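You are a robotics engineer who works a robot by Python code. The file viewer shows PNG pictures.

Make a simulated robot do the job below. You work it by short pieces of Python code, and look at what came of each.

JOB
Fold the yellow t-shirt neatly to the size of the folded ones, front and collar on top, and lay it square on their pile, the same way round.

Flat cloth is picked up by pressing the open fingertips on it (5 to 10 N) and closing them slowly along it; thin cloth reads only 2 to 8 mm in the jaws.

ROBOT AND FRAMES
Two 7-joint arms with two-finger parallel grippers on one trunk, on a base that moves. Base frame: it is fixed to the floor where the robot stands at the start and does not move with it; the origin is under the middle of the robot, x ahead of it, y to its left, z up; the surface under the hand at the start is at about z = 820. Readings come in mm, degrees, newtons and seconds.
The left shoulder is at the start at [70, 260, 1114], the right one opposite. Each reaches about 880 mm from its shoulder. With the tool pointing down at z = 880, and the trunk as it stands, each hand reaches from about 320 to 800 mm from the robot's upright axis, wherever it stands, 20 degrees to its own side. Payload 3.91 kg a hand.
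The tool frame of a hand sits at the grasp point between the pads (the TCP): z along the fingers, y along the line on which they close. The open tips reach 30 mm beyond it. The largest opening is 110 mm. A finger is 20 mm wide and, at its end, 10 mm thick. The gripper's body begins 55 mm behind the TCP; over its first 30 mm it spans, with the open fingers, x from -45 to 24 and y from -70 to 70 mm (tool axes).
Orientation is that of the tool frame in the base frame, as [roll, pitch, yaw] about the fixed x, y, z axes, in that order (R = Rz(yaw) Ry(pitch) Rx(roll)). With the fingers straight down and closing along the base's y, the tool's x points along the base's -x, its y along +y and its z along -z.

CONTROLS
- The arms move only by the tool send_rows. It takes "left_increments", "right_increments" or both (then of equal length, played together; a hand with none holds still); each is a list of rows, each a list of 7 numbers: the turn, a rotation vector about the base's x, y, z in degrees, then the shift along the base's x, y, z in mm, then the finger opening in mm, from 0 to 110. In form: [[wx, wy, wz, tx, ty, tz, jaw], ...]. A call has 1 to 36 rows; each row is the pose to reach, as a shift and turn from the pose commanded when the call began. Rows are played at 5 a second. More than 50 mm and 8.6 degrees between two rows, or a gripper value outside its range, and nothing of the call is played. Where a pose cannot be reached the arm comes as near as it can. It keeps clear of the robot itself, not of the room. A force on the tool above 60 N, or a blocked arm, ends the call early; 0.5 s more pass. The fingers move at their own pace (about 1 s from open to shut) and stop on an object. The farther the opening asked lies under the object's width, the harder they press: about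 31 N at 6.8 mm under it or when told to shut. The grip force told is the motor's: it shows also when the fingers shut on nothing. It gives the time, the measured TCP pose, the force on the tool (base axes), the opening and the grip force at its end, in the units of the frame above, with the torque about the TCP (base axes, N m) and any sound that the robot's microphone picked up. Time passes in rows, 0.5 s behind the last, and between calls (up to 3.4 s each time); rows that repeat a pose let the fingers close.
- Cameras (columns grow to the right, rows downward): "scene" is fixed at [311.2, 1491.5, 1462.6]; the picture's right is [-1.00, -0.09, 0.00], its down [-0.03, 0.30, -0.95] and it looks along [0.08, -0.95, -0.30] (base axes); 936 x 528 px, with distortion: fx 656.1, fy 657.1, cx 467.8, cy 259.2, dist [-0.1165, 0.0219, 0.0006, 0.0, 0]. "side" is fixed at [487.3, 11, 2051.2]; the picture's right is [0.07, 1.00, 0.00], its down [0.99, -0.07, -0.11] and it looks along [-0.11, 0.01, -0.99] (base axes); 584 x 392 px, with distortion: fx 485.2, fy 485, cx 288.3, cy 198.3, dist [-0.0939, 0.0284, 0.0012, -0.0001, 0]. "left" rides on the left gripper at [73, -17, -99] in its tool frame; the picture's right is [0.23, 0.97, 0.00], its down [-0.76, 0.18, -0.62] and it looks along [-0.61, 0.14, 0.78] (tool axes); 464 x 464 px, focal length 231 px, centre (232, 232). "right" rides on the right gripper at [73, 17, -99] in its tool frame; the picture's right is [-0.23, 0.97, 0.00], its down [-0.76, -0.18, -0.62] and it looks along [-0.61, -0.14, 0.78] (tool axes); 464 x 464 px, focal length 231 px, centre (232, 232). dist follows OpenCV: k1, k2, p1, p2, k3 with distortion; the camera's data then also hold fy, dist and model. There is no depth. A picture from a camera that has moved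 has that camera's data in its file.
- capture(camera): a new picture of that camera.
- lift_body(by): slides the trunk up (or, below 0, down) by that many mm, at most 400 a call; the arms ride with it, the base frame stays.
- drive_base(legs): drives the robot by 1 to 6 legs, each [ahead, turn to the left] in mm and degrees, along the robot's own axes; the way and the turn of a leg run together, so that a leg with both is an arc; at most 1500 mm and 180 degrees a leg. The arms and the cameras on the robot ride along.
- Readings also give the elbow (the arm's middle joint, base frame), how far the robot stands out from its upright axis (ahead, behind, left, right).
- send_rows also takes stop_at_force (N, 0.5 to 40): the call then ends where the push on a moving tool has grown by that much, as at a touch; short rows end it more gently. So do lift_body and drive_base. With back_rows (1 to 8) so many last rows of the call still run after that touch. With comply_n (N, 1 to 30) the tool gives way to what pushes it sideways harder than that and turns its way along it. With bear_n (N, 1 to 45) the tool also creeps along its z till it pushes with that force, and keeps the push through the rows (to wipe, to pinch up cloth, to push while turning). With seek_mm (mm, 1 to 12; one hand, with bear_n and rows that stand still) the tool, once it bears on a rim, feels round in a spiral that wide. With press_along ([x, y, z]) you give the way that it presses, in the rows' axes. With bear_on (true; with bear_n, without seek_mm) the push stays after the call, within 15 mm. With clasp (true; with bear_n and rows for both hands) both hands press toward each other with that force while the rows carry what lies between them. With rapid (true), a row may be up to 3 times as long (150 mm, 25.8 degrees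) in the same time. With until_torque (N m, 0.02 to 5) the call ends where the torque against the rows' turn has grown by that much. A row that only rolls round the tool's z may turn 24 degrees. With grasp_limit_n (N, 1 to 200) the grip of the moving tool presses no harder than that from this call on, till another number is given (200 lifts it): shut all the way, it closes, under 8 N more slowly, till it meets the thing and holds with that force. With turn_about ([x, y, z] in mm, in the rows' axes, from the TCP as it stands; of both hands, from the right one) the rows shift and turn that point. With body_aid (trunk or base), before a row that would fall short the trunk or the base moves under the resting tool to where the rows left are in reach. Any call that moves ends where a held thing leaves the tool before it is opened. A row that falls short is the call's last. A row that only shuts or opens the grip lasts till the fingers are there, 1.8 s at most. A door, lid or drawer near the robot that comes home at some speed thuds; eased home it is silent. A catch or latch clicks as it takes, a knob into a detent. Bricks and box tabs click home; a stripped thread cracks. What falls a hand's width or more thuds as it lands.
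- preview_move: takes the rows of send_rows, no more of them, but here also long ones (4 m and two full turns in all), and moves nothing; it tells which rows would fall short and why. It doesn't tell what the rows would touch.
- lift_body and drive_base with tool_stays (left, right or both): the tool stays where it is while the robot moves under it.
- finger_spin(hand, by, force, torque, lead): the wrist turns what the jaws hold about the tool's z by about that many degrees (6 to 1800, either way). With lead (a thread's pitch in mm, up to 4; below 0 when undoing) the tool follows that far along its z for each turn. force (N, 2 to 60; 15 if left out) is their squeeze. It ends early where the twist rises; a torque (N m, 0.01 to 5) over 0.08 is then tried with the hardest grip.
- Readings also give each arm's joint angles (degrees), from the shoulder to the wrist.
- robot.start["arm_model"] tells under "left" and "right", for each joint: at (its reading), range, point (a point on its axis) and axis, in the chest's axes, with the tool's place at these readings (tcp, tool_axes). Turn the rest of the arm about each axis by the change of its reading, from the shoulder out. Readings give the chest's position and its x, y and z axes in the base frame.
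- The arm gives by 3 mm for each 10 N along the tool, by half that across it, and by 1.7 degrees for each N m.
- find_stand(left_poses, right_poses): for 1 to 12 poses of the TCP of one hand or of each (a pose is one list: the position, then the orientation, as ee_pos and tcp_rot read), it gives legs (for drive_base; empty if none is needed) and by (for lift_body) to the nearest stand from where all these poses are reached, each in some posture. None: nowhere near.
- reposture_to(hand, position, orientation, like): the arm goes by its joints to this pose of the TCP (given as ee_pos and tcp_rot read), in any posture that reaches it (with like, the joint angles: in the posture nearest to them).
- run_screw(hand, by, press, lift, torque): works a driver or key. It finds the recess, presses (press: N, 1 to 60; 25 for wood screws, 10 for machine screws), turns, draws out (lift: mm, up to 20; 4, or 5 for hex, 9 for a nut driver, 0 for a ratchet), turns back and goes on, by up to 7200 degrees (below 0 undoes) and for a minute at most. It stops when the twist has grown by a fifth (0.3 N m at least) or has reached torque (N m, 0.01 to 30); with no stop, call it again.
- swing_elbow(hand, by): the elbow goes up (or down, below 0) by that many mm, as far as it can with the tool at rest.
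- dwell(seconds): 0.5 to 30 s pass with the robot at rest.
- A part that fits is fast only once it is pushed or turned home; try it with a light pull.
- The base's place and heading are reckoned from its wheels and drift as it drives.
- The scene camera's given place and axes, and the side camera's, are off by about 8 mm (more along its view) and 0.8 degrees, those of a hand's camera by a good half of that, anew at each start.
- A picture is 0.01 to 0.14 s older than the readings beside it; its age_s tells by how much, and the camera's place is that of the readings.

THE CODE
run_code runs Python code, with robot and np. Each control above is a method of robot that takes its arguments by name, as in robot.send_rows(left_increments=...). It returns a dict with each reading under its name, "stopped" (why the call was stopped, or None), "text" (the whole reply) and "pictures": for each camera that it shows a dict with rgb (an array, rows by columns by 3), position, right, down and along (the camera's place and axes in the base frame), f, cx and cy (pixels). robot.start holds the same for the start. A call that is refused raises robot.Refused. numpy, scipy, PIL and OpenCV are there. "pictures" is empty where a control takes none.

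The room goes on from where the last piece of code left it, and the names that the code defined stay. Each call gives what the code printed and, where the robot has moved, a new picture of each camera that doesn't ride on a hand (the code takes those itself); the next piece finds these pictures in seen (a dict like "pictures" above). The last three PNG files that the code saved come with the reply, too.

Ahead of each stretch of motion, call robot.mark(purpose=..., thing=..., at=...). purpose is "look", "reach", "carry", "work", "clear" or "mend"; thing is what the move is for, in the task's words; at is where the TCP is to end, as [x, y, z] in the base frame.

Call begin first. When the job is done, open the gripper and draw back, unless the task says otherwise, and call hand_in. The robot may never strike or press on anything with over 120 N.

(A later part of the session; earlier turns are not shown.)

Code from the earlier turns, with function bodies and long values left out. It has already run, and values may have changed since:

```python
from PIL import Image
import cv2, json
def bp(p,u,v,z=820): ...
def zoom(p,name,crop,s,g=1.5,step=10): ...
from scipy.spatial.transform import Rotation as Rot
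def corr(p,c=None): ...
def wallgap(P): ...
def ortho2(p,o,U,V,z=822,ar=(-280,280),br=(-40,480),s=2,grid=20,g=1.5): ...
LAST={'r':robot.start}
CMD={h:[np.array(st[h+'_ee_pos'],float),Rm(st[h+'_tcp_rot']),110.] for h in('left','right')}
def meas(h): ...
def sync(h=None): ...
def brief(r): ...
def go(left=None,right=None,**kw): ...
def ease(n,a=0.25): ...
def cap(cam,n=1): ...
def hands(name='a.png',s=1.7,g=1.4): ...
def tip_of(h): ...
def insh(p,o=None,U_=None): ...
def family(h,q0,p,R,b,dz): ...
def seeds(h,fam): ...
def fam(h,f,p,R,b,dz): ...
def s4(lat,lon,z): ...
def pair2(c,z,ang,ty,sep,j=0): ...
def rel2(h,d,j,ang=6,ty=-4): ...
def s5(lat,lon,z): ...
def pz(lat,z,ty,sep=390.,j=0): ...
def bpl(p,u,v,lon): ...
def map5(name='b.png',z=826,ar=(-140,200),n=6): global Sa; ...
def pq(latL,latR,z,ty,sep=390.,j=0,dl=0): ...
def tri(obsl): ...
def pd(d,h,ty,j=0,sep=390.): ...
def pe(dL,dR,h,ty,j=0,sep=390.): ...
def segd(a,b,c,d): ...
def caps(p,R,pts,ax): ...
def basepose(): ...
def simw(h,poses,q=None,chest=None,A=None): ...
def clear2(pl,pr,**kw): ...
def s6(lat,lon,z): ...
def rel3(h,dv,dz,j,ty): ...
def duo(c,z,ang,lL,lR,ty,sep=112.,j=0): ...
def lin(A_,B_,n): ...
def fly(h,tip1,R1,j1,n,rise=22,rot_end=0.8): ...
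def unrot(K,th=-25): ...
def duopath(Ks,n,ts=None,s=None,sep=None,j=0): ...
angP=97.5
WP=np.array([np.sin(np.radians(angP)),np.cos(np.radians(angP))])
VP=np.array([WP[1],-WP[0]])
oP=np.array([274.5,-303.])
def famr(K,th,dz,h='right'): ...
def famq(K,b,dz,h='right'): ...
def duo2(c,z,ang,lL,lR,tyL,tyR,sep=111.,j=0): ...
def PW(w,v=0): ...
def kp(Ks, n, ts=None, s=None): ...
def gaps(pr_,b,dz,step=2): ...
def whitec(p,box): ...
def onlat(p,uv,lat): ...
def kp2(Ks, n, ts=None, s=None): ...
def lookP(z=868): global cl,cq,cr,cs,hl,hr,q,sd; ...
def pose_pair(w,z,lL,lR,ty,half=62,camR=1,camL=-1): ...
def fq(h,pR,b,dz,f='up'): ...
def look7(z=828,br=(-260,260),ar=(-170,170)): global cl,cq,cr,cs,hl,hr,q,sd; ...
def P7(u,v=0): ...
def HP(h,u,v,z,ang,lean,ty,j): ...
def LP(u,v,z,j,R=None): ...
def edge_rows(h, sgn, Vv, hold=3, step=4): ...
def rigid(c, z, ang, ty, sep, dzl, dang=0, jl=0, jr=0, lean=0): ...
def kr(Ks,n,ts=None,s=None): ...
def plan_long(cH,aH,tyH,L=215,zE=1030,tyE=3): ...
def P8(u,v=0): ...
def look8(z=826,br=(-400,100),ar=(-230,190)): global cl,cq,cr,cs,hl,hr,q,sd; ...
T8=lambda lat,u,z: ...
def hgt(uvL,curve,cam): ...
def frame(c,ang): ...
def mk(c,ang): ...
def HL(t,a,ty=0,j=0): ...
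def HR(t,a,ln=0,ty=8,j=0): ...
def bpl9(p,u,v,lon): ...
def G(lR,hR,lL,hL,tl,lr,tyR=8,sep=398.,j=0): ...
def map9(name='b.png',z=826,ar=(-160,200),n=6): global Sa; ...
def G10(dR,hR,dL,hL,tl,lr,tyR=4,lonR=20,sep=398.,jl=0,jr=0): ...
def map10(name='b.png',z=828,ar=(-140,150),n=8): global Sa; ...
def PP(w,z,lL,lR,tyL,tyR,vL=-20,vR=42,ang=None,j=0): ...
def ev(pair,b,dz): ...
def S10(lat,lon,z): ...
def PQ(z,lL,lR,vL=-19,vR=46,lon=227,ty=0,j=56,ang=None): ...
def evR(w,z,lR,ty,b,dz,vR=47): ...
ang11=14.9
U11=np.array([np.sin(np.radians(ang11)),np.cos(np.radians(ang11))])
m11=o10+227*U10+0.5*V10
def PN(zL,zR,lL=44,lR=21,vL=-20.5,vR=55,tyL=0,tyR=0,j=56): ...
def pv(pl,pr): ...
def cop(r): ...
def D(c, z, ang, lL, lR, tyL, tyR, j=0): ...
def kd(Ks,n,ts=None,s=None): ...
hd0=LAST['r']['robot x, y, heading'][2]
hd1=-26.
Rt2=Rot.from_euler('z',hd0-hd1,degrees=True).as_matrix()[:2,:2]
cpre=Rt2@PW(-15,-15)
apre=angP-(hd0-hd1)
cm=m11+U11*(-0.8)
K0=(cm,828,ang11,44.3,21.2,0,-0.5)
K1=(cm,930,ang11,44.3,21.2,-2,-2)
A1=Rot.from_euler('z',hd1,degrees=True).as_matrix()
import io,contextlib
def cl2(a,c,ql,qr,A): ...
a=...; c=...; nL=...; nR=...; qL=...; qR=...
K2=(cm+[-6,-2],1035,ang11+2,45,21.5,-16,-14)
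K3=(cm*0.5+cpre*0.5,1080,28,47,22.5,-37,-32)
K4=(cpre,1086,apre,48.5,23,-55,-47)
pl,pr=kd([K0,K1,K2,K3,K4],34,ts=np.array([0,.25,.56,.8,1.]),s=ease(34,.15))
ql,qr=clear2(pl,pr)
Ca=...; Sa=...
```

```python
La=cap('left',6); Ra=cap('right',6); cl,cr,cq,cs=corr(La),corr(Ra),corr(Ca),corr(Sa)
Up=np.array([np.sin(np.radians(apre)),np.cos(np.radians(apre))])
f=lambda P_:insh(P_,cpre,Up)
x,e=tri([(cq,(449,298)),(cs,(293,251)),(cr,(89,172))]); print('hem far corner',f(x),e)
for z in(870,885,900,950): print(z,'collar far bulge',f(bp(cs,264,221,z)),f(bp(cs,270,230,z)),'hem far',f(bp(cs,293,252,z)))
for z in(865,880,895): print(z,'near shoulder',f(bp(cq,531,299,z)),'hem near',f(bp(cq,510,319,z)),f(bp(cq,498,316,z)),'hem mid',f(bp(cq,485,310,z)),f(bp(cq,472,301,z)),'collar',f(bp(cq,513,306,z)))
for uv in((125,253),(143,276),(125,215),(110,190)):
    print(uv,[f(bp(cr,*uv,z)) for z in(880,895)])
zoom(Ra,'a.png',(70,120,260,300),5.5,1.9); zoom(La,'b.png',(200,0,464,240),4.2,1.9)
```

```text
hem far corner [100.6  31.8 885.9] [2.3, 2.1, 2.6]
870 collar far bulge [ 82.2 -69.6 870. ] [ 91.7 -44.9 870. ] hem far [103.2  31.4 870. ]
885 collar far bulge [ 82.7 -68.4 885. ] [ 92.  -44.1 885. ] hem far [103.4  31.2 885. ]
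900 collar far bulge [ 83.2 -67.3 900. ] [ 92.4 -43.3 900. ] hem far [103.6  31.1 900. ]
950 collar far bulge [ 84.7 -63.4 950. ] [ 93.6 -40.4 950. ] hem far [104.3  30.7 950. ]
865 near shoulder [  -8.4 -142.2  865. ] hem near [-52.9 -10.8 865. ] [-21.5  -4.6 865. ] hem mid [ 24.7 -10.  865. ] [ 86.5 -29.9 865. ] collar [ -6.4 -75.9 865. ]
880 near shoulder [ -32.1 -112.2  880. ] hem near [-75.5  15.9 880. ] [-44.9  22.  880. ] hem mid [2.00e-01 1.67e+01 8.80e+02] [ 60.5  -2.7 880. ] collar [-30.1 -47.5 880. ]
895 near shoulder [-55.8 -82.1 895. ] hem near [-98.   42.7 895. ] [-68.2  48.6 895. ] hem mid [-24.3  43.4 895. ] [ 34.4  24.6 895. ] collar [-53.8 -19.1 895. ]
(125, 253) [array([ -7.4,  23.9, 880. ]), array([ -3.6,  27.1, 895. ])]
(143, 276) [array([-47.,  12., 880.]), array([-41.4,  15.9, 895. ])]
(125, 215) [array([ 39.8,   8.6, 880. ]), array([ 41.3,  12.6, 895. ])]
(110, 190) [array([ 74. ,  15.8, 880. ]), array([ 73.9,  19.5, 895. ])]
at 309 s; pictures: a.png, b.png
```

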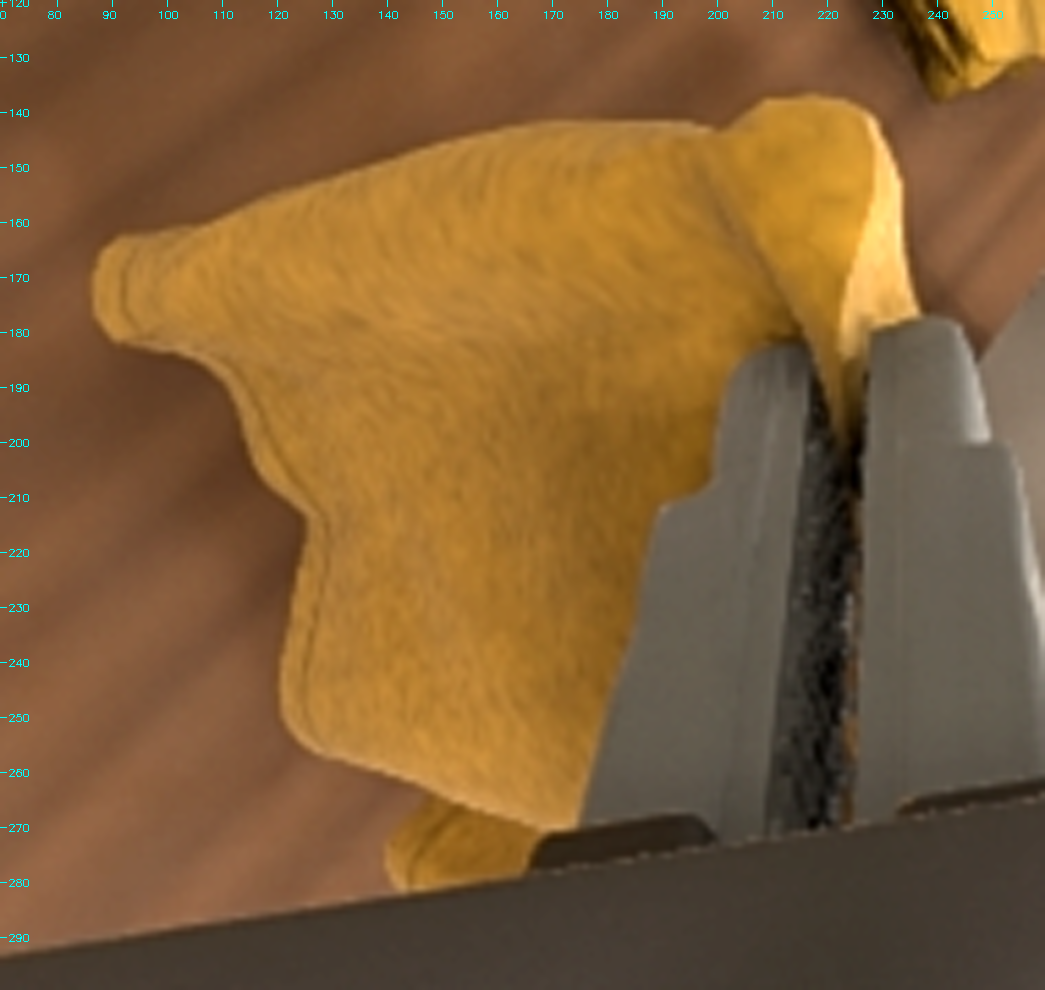

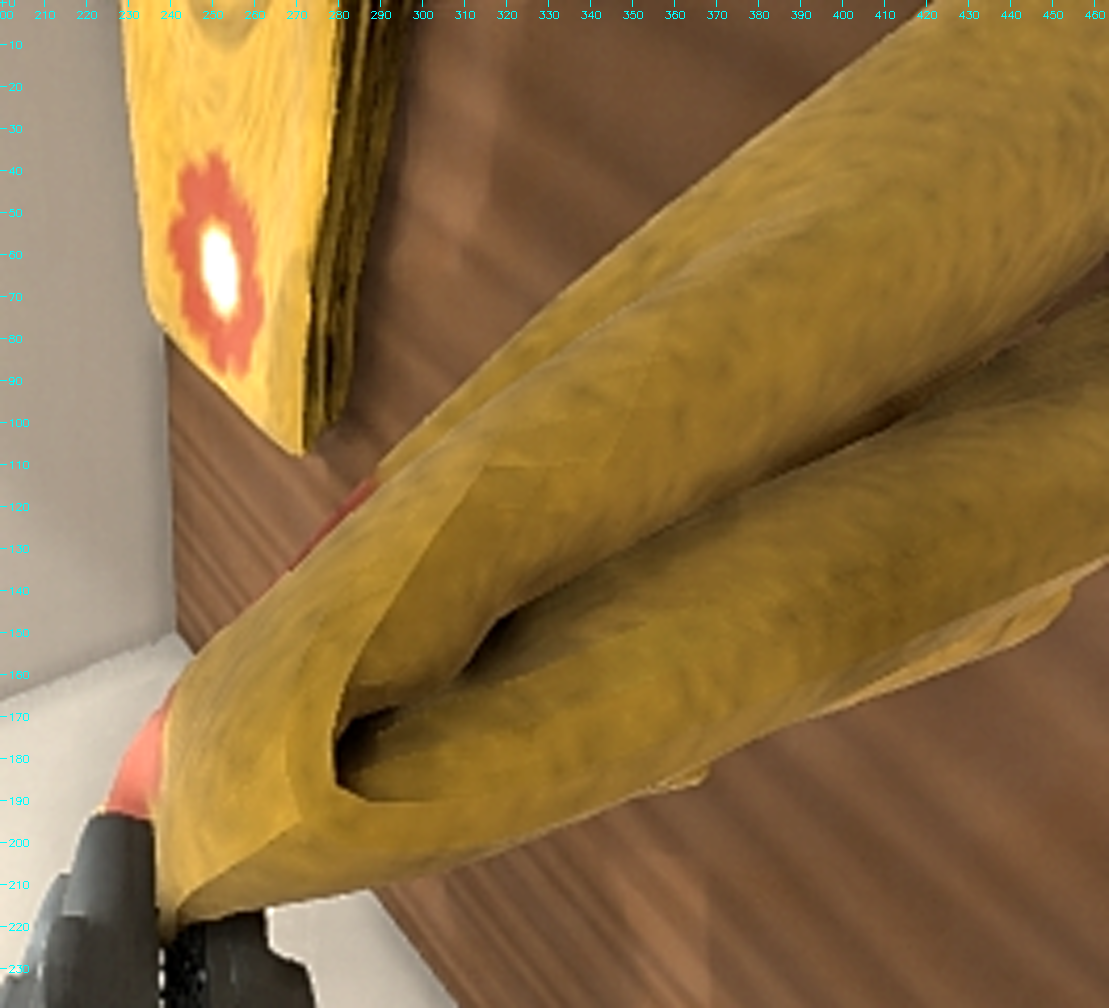

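```python
turn=-28-hd0
Rz=Rot.from_euler('z',turn,degrees=True).as_matrix()
print('elbow gap after the turn',wallgap(Rz@np.array(LAST['r']['right_elbow'])))
robot.mark(purpose='carry',thing='yellow t-shirt: to the pile',at=[float(x) for x in Rz@meas('right')[0]])
r=robot.drive_base(legs=[[0,float(turn)]]); LAST['r']=r; sync(); brief(r)
print(r['robot x, y, heading'],r['stopped'],insh(tip_of('left'),oP,WP),insh(tip_of('right'),oP,WP))
La,Ra=hands(); Ca=cap('scene',8); zoom(Ca,'c.png',(430,130,600,320),5.5,1.8); Sa=cap('side',6); zoom(Sa,'b.png',(80,130,240,300),6,1.9)
```

```text
elbow gap after the turn 143.5805949640898
t 312.3 stopped: None
  left [283.2, -247.3, 1095.6] [-115.0, 25.1, 124.6] F [-0.6, 1.1, -0.3] open 4.7 g 31.0 q [ 64.  18. -63. 119. -52.   4. 137.] elb [522.0, 133.0, 1102.0]
  right [273.3, -333.8, 1101.0] [130.8, -15.5, -81.0] F [0.3, 0.3, -0.1] open 4.7 g 31.2 q [ 127.  -14. -143.  102.  -74.   64.   46.] elb [269.0, -303.0, 1445.0]
  gap 152 chest [0.5, 0.4, 1248.7] out [550.0, 280.0, 420.0, 330.0]
[-1.3, 0.3, -26.3] None [ -34.1  -15.2 1084.1] [  42.2  -17.5 1082.1]
at 314 s; pictures: scene, side, a.png, c.png, b.png
```

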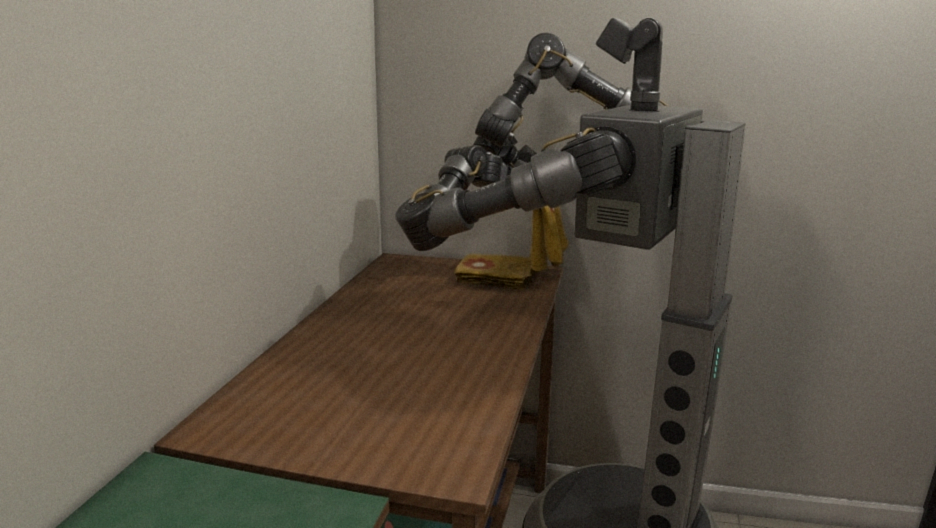

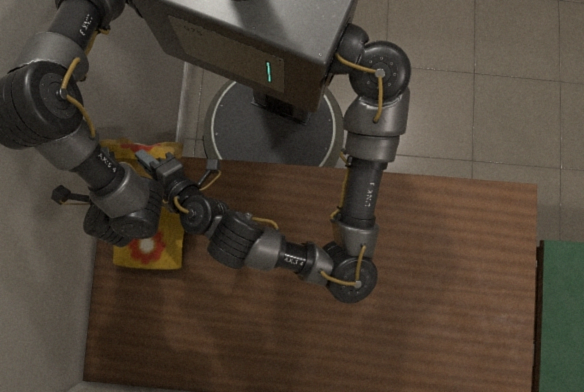

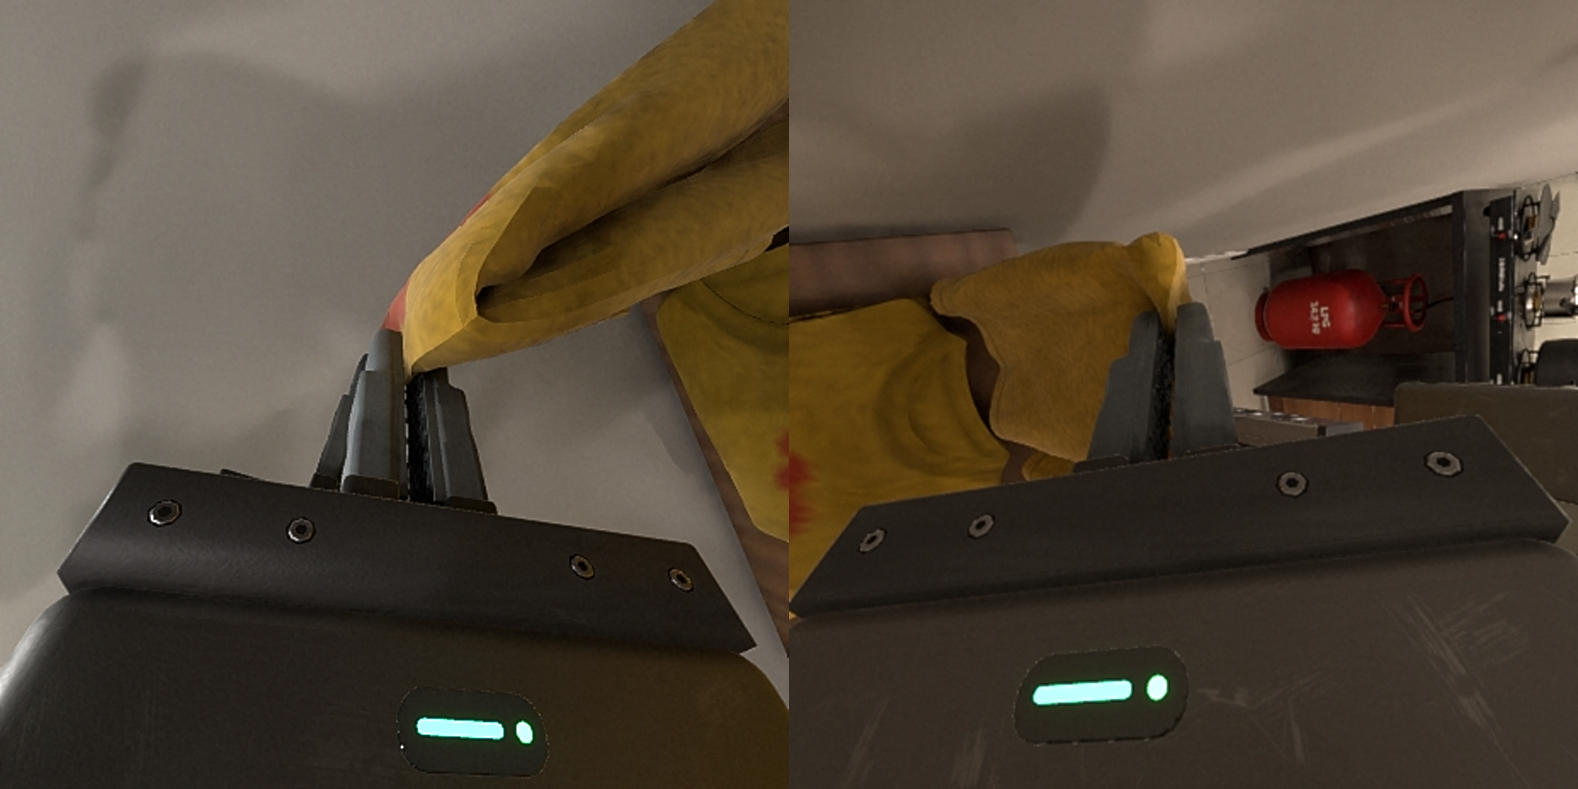

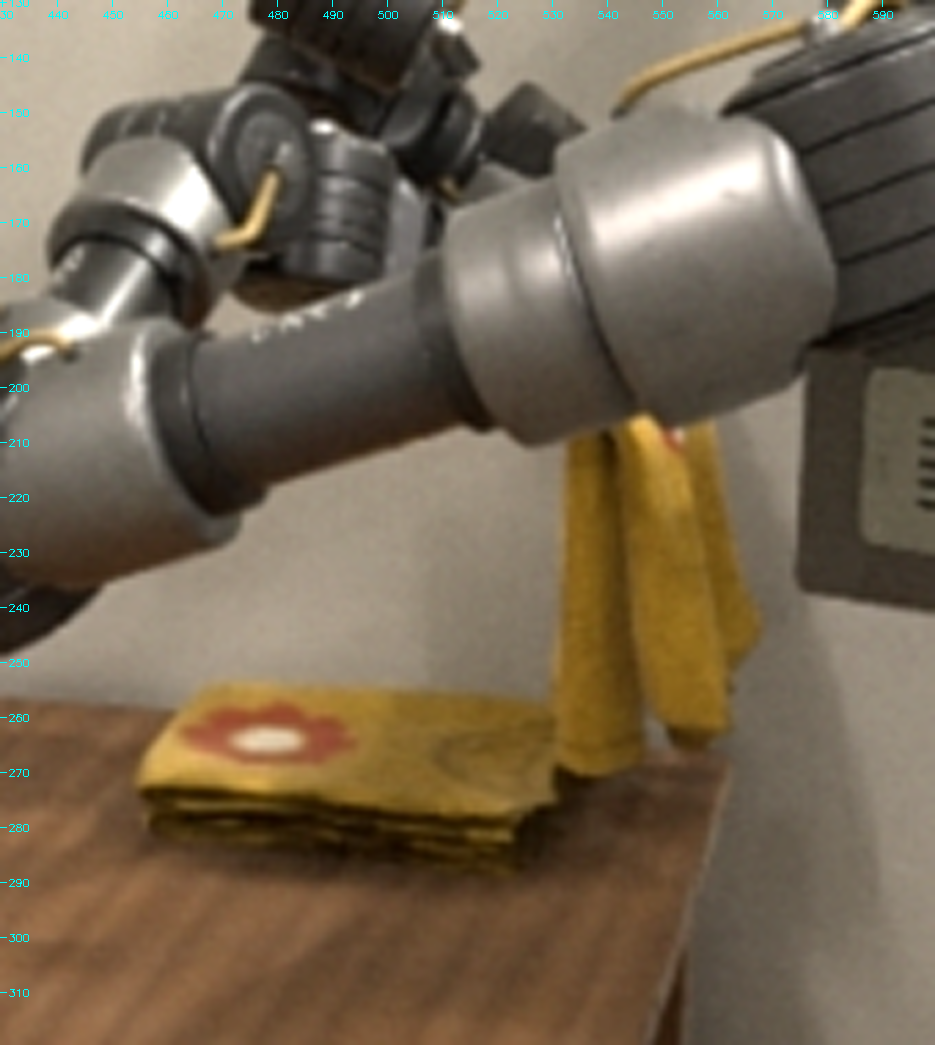

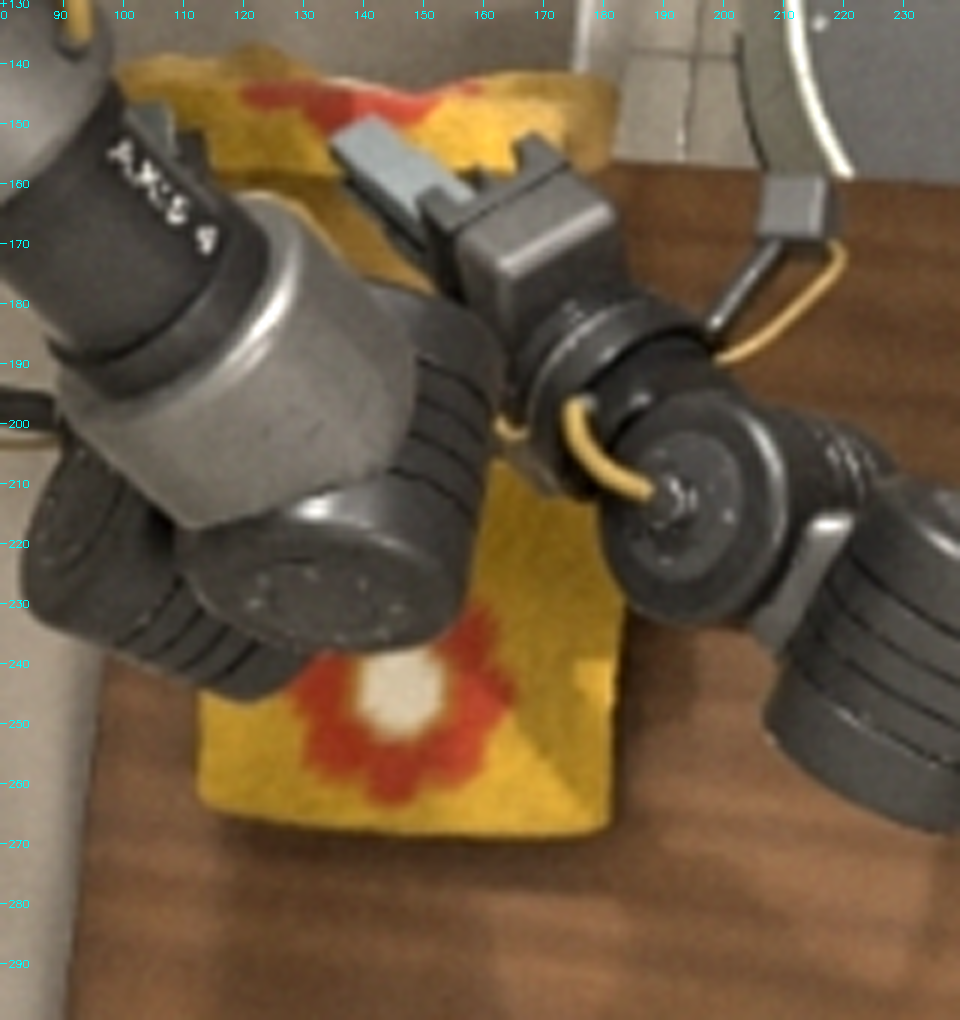

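```python
Ra=cap('right',8); La=cap('left',8); cr,cl,cq,cs=corr(Ra),corr(La),corr(Ca),corr(Sa)
a=ortho2(cr,oP,WP,VP,z=854,ar=(-130,170),br=(-100,200),s=2.6,g=1.9); b=ortho2(cl,oP,WP,VP,z=854,ar=(-130,170),br=(-100,200),s=2.6,g=2.2)
Image.fromarray(np.hstack([a,b])).save('a.png')
fP=lambda P_:insh(P_,oP,WP)
for uv in((87,172),(110,190),(125,215),(123,250),(141,276)): print(uv,fP(bp(cr,*uv,878)))
for nm,uv,lat in(('hem near',(531,269),-70),('hem near',(546,268),-70),('shoulder',(562,262),-70),('collar tip',(555,266),-50),('far bulge',(568,244),70),('pile corner',(523,277),-88)): print(nm,onlat(cq,uv,lat))
Image.fromarray(ortho2(cs,oP,WP,VP,z=1080,ar=(-130,130),br=(-100,100),s=3.5,g=1.9)).save('b.png')
```

```text
(87, 172) [ 86.8  15.1 878. ]
(110, 190) [ 61.7  -2.1 878. ]
(125, 215) [ 27.2  -9.2 878. ]
(123, 250) [-15.4   7.6 878. ]
(141, 276) [-58.9  -2.5 878. ]
hem near [-7.00e+01  5.00e-01  8.75e+02]
hem near [-70.  -40.8 881. ]
shoulder [-70.  -83.8 901.6]
collar tip [-50.  -63.7 882. ]
far bulge [ 70.  -89.3 912.2]
pile corner [-88.   19.7 856.2]
at 314 s; pictures: a.png, b.png
```

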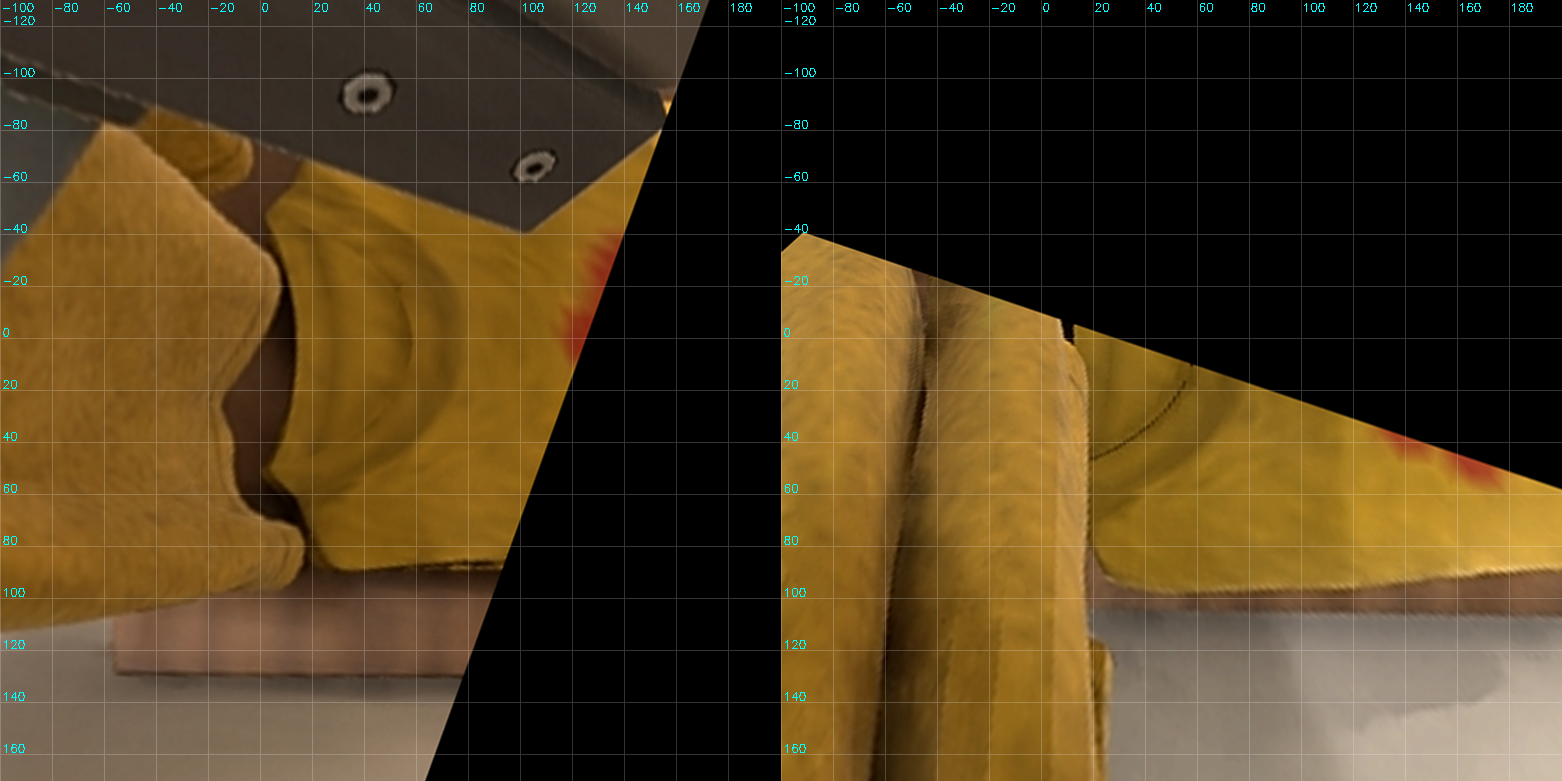

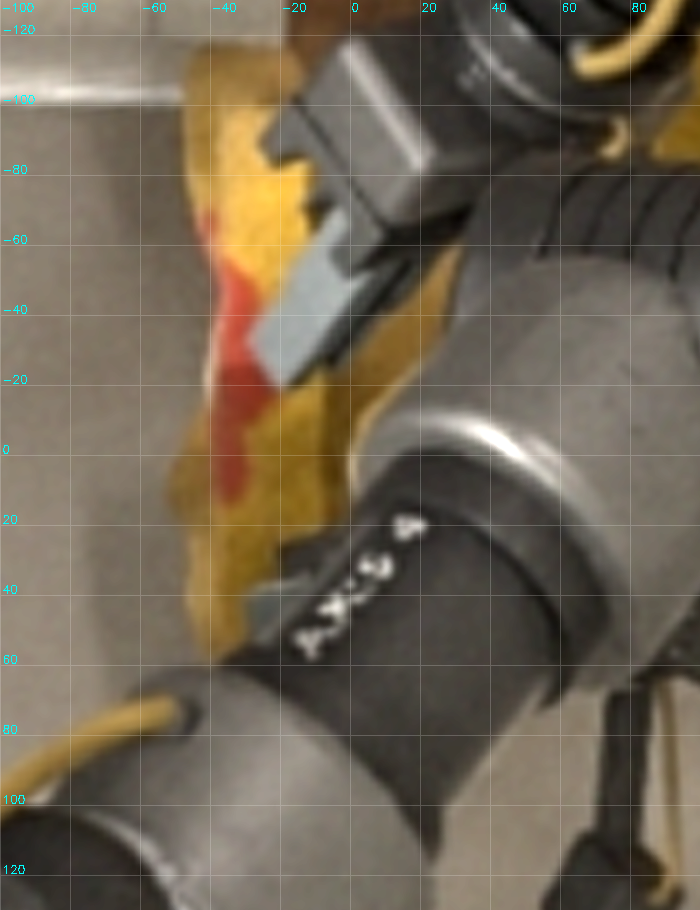

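```python
vL0,vR0=-21.4,54.6
KL=[(PW(-16.3,-12.6),1082,angP+0.7,48.5,23,-55,-47),(PW(-22,-13),1047,angP,47,22,-56.5,-49.5),(PW(10,-13),1041,angP,47,22,-51,-44),(PW(48,-12),1031,angP,46.5,21.5,-44,-37),(PW(92,-9),1012,angP,46,21,-38,-31),
    (PW(135,-6),984,angP,45.5,20.5,-32,-25.5),(PW(168,-3),949,angP,45,20,-27,-20.5),(PW(190,-1),917,angP,44,19.5,-22,-16.5),(PW(204,0),886,angP,43,19,-18,-13)]
bb=tuple(LAST['r']['robot x, y, heading']); bb=(0,0,bb[2]); dzz=LAST['r']['chest position'][2]-1113.7
print([ev(D(*K),bb,dzz) for K in KL])
pl,pr=kd(KL,34); clear2(pl,pr); pv(pl,pr)
a,c=D(*KL[0]); print(np.round(a[0]-CMD['left'][0],1),np.round(c[0]-CMD['right'][0],1),np.degrees(Rot.from_matrix(a[1]@CMD['left'][1].T).magnitude()),np.degrees(Rot.from_matrix(c[1]@CMD['right'][1].T).magnitude()))
```

```text
[(37, 5, 134), (37, 4, 128), (36, 4, 131), (35, 5, 127), (35, 4, 131), (34, 4, 136), (34, 4, 136), (35, 5, 135), (36, 7, 130)]
arm-arm (25, 33, 'body', 'body') wall (50, 33, 'cam') ik 0 0 
 qL [ 69.  16. -82.  77. -49.   5.  80.] qR [  98.  -15. -147.   55.  -68.   36.   46.]
every row is in reach
[-0.8  0.  -0.2] [ 0.6  0.1 -0.2] 0.35896654606500966 0.15863661149985417
at 314 s; pictures: scene, side
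```

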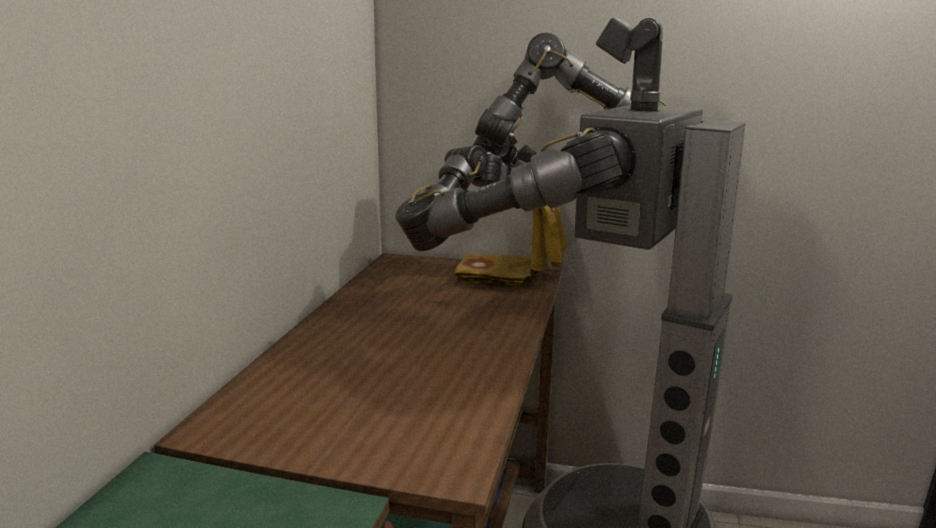

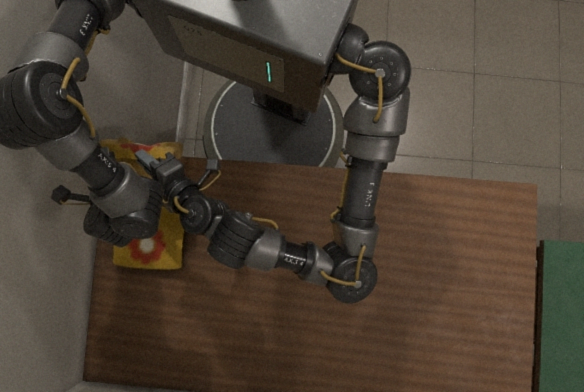

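```python
pl,pr=kd(KL[:5],24,s=ease(24,.2))
robot.mark(purpose='carry',thing='yellow t-shirt: lay it on the pile, hem first',at=[float(x) for x in D(*KL[-1])[1][0]])
r=go(pl,pr)
def lookL():
    global La,Ra,Ca,Sa,cl,cr,cq,cs
    La=cap('left',5); Ra=cap('right',5); Ca=cap('scene',8); Sa=cap('side',6); cl,cr,cq,cs=corr(La),corr(Ra),corr(Ca),corr(Sa)
    im=np.hstack([cv2.resize(p['rgb'],None,fx=1.7,fy=1.7,interpolation=cv2.INTER_CUBIC) for p in(La,Ra)]); Image.fromarray(np.clip(im*1.8,0,255).astype(np.uint8)).save('a.png')
    zoom(Ca,'c.png',(435,195,585,305),7.5,1.9)
    Image.fromarray(ortho2(cs,oP,WP,VP,z=865,ar=(-150,150),br=(-90,280),s=3,g=1.9)).save('b.png')
lookL()
```

```text
t 319.0 stopped: None
  left [385.1, -265.1, 1030.5] [-131.8, 34.3, 114.8] F [-1.2, 1.0, -0.5] open 4.4 g 31.0 q [ 68.  20. -69. 102. -56.   7. 111.] elb [532.0, 140.0, 1124.0]
  right [375.4, -351.3, 1035.8] [147.4, -18.1, -86.5] F [0.0, 0.2, 0.0] open 4.7 g 31.0 q [ 117.  -16. -147.   82.  -71.   54.   47.] elb [297.0, -307.0, 1390.0]
  gap 152 chest [0.2, -0.2, 1248.8] out [610.0, 280.0, 430.0, 330.0]
   left joints allow a turn about the tool's z of : [190.0, -60.0]
   right joints allow a turn about the tool's z of : [130.0, -220.0]
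at 319 s; pictures: scene, side, a.png, c.png, b.png
```

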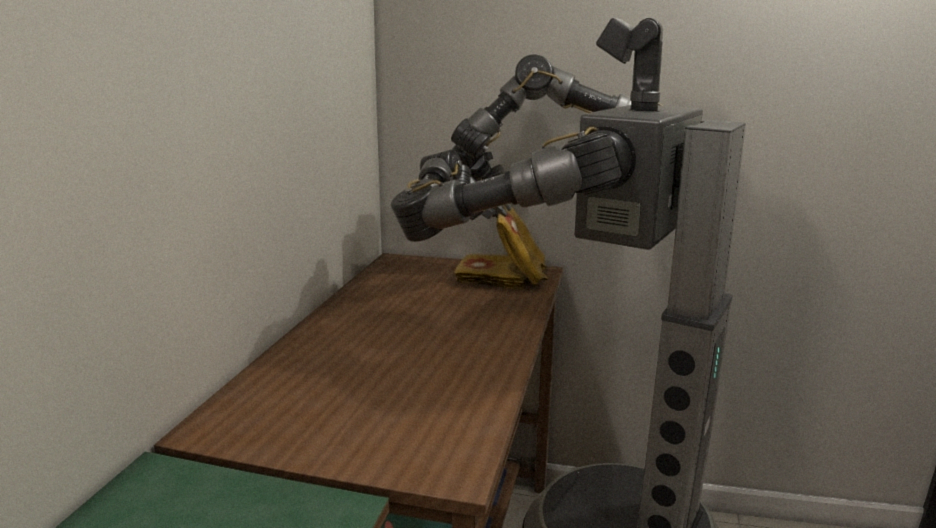

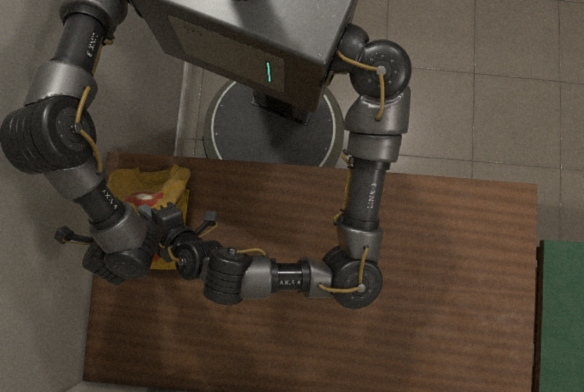

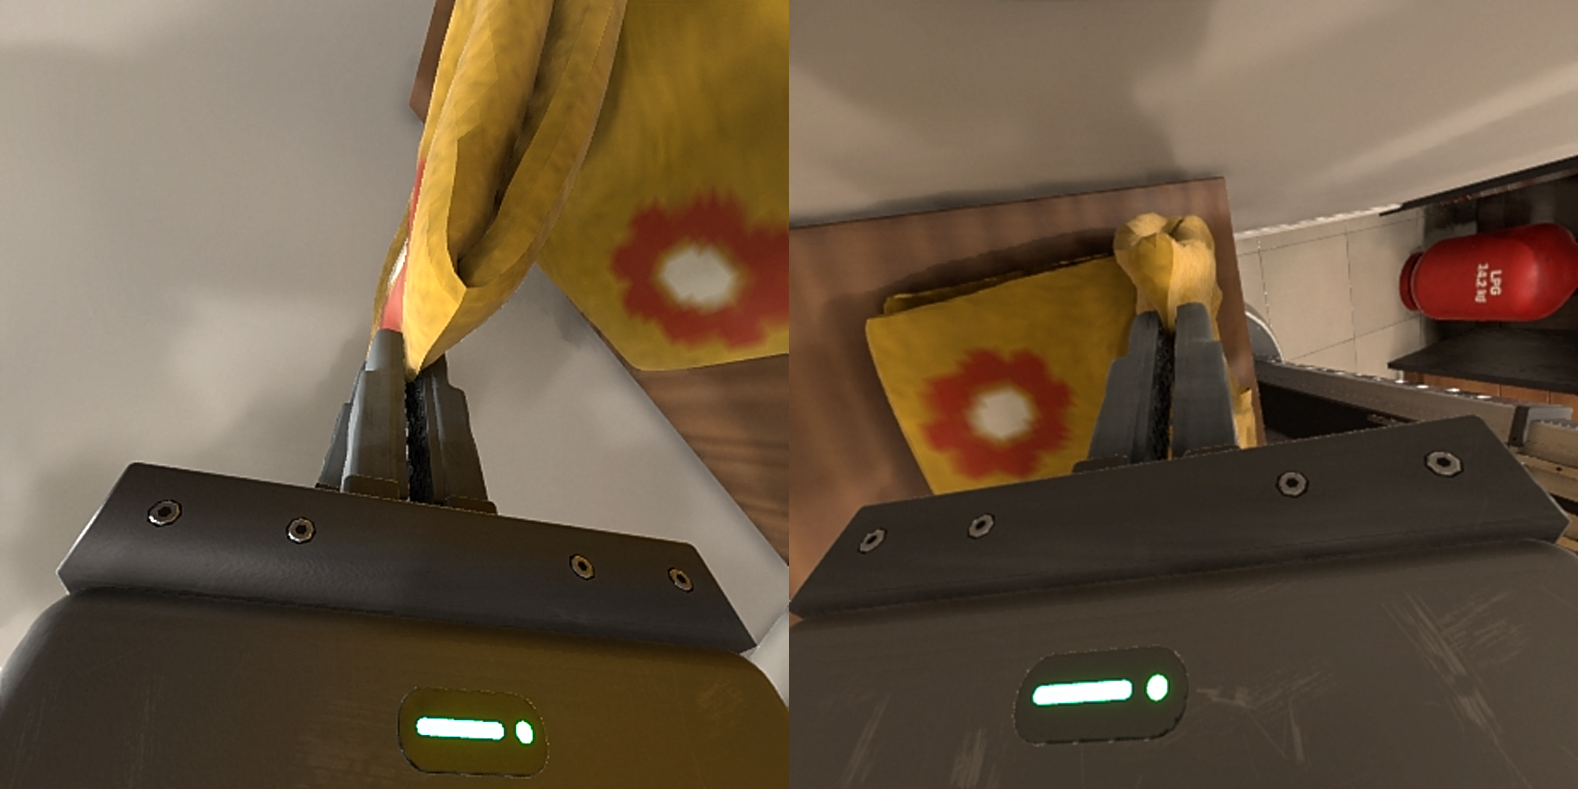

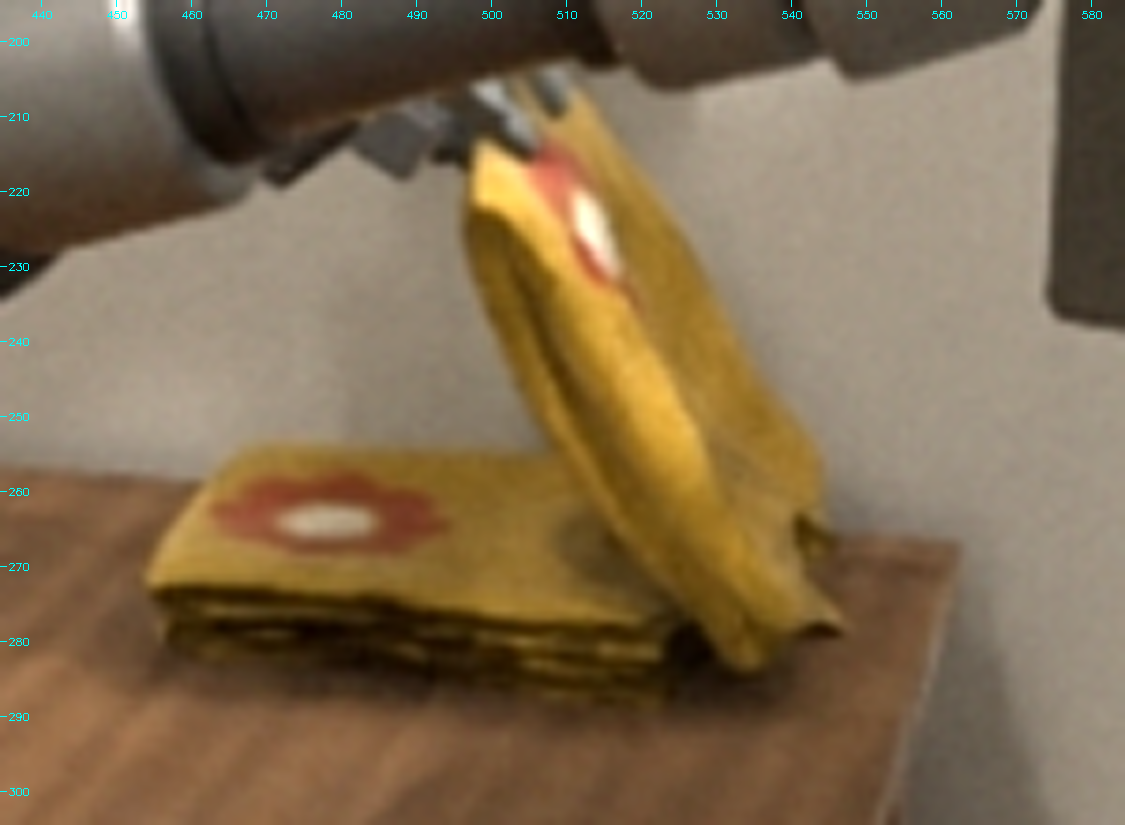

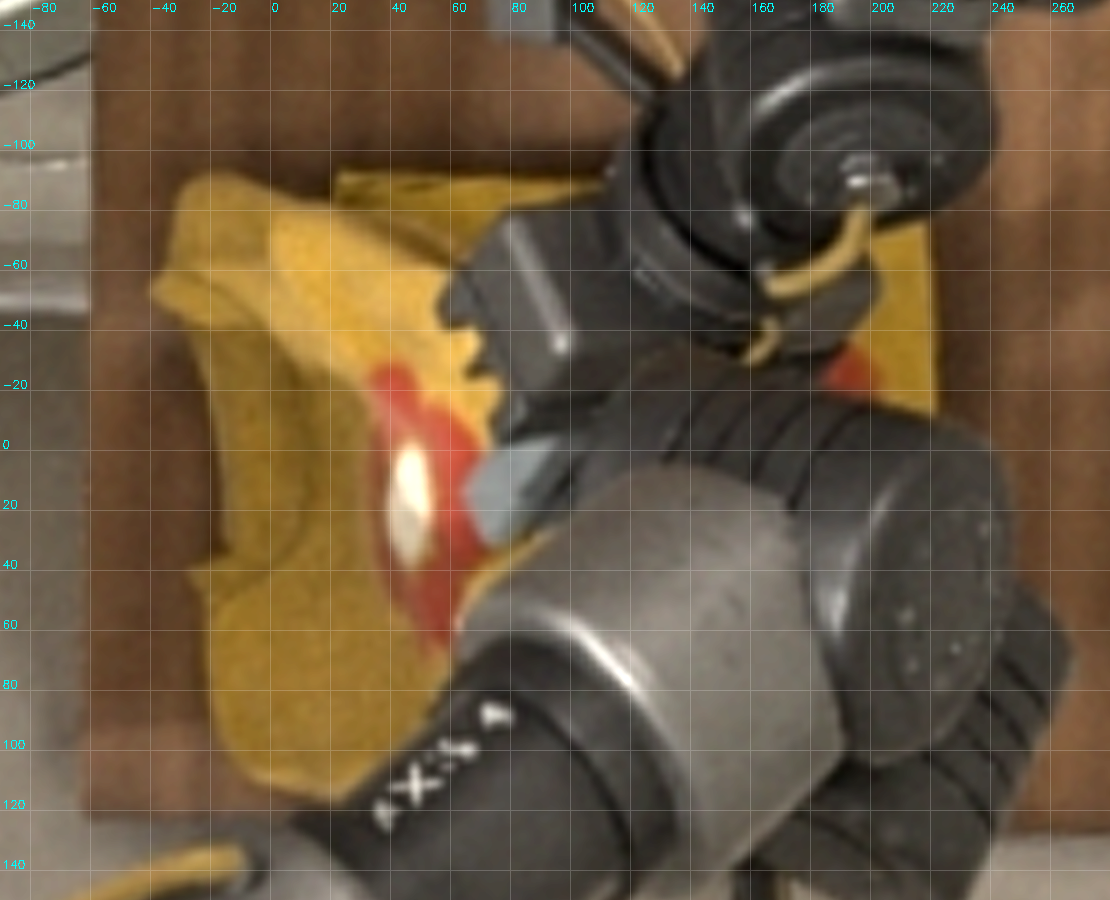

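```python
print('right cam',fP(cr['position']),'left cam',fP(cl['position']))
zoom(Ra,'a.png',(170,100,290,280),6.5,2.0); zoom(Sa,'b.png',(95,150,205,235),10,2.0)
for uv in((212,125),(236,127),(248,135),(192,140),(250,170),(268,232)):
    print(uv,[fP(bp(cr,*uv,z)) for z in(850,880,910,960)])
for nm,uv,lat in(('hem near corner',(534,284),-85),('near shoulder',(539,280),-85),('near collar tip',(546.5,278.5),-52),('far collar tip',(545.5,266.5),44),('far shoulder',(544,256),90),('far side',(537,247),90),('ridge near end',(498,214),-98)): print(nm,onlat(cq,uv,lat))
```

```text
right cam [  66.5  150.1 1146.9] left cam [-178.5   93.3 1053.3]
(212, 125) [array([111.3,  22.6, 850. ]), array([106.7,  35.5, 880. ]), array([102.2,  48.4, 910. ]), array([ 94.7,  69.9, 960. ])]
(236, 127) [array([104.3, -11. , 850. ]), array([100.5,   5.3, 880. ]), array([ 96.7,  21.6, 910. ]), array([ 90.3,  48.7, 960. ])]
(248, 135) [array([ 91.7, -27.1, 850. ]), array([ 89.2,  -9.2, 880. ]), array([ 86.6,   8.7, 910. ]), array([ 82.4,  38.5, 960. ])]
(192, 140) [array([ 97.9,  53.4, 850. ]), array([ 94.7,  63.2, 880. ]), array([ 91.5,  73. , 910. ]), array([ 86.3,  89.3, 960. ])]
(250, 170) [array([ 45.4, -20.4, 850. ]), array([ 47.5,  -3.1, 880. ]), array([ 49.6,  14.1, 910. ]), array([ 53.2,  42.8, 960. ])]
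(268, 232) [array([-53.9, -32.4, 850. ]), array([-41.7, -14. , 880. ]), array([-29.6,   4.5, 910. ]), array([ -9.3,  35.2, 960. ])]
hem near corner [-85.  -11.  837.2]
near shoulder [-85.  -24.4 850. ]
near collar tip [-52.  -41.8 844.2]
far collar tip [ 44.  -28.7 846.9]
far shoulder [ 90.  -18.6 864. ]
far side [ 90.    3.4 890.6]
ridge near end [ -98.    90.9 1032.7]
at 319 s; pictures: a.png, b.png
```

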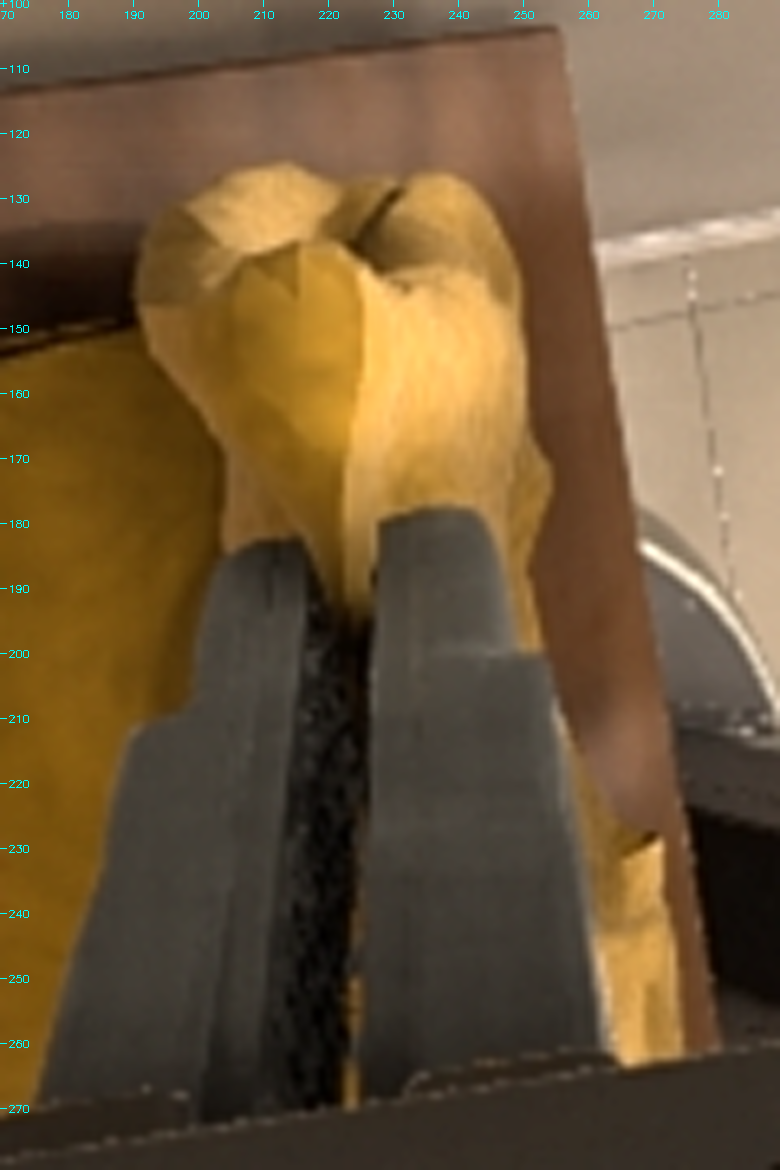

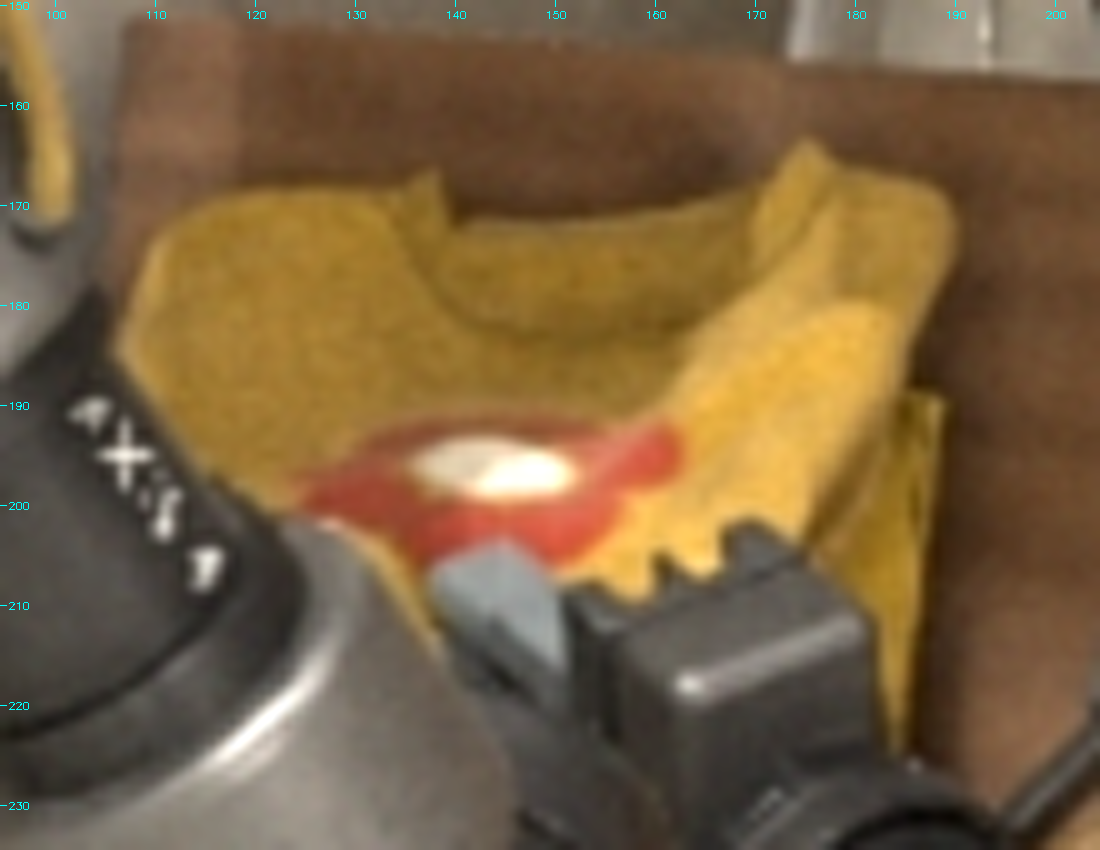

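```python
KM=[KL[4],(PW(115,-16),1000,angP,45,19,-36,-29.5),(PW(138,-18),984,angP,44,18,-33,-26.5),(PW(172,-14),950,angP,43.5,18,-27,-21),(PW(196,-8),915,angP,43,18,-22,-16.5)]
print([ev(D(*K),bb,dzz) for K in KM])
pl,pr=kd(KM,16,s=ease(16,.2)); clear2(pl,pr)
if pv(pl,pr):
    robot.mark(purpose='carry',thing='yellow t-shirt: lay it on the pile',at=[float(x) for x in D(*KL[-1])[1][0]])
    r=go(pl,pr); lookL()
```

```text
[(35, 4, 131), (35, 3, 142), (34, 3, 145), (34, 4, 145), (35, 5, 144)]
arm-arm (26, 0, 'body', 'body') wall (55, 15, 'cam') ik 0 0 
 qL [ 70.  17. -79.  80. -52.   8.  85.] qR [ 100.  -17. -147.   54.  -72.   42.   42.]
every row is in reach
t 322.8 stopped: None
  left [483.5, -280.4, 937.2] [-151.0, 38.9, 101.8] F [-0.7, 1.3, -0.2] open 4.4 g 30.9 q [ 70.  17. -79.  80. -52.   8.  85.] elb [530.0, 121.0, 1129.0]
  right [472.3, -366.4, 941.9] [162.5, -17.1, -92.2] F [0.1, 0.1, -0.3] open 4.4 g 31.1 q [ 100.  -17. -148.   54.  -71.   43.   42.] elb [322.0, -310.0, 1285.0]
  gap 153 chest [0.4, 0.0, 1247.9] out [670.0, 280.0, 420.0, 330.0]
   left joints allow a turn about the tool's z of : [180.0, -100.0]
   right joints allow a turn about the tool's z of : [140.0, -210.0]
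at 323 s; pictures: scene, side, a.png, c.png, b.png
```

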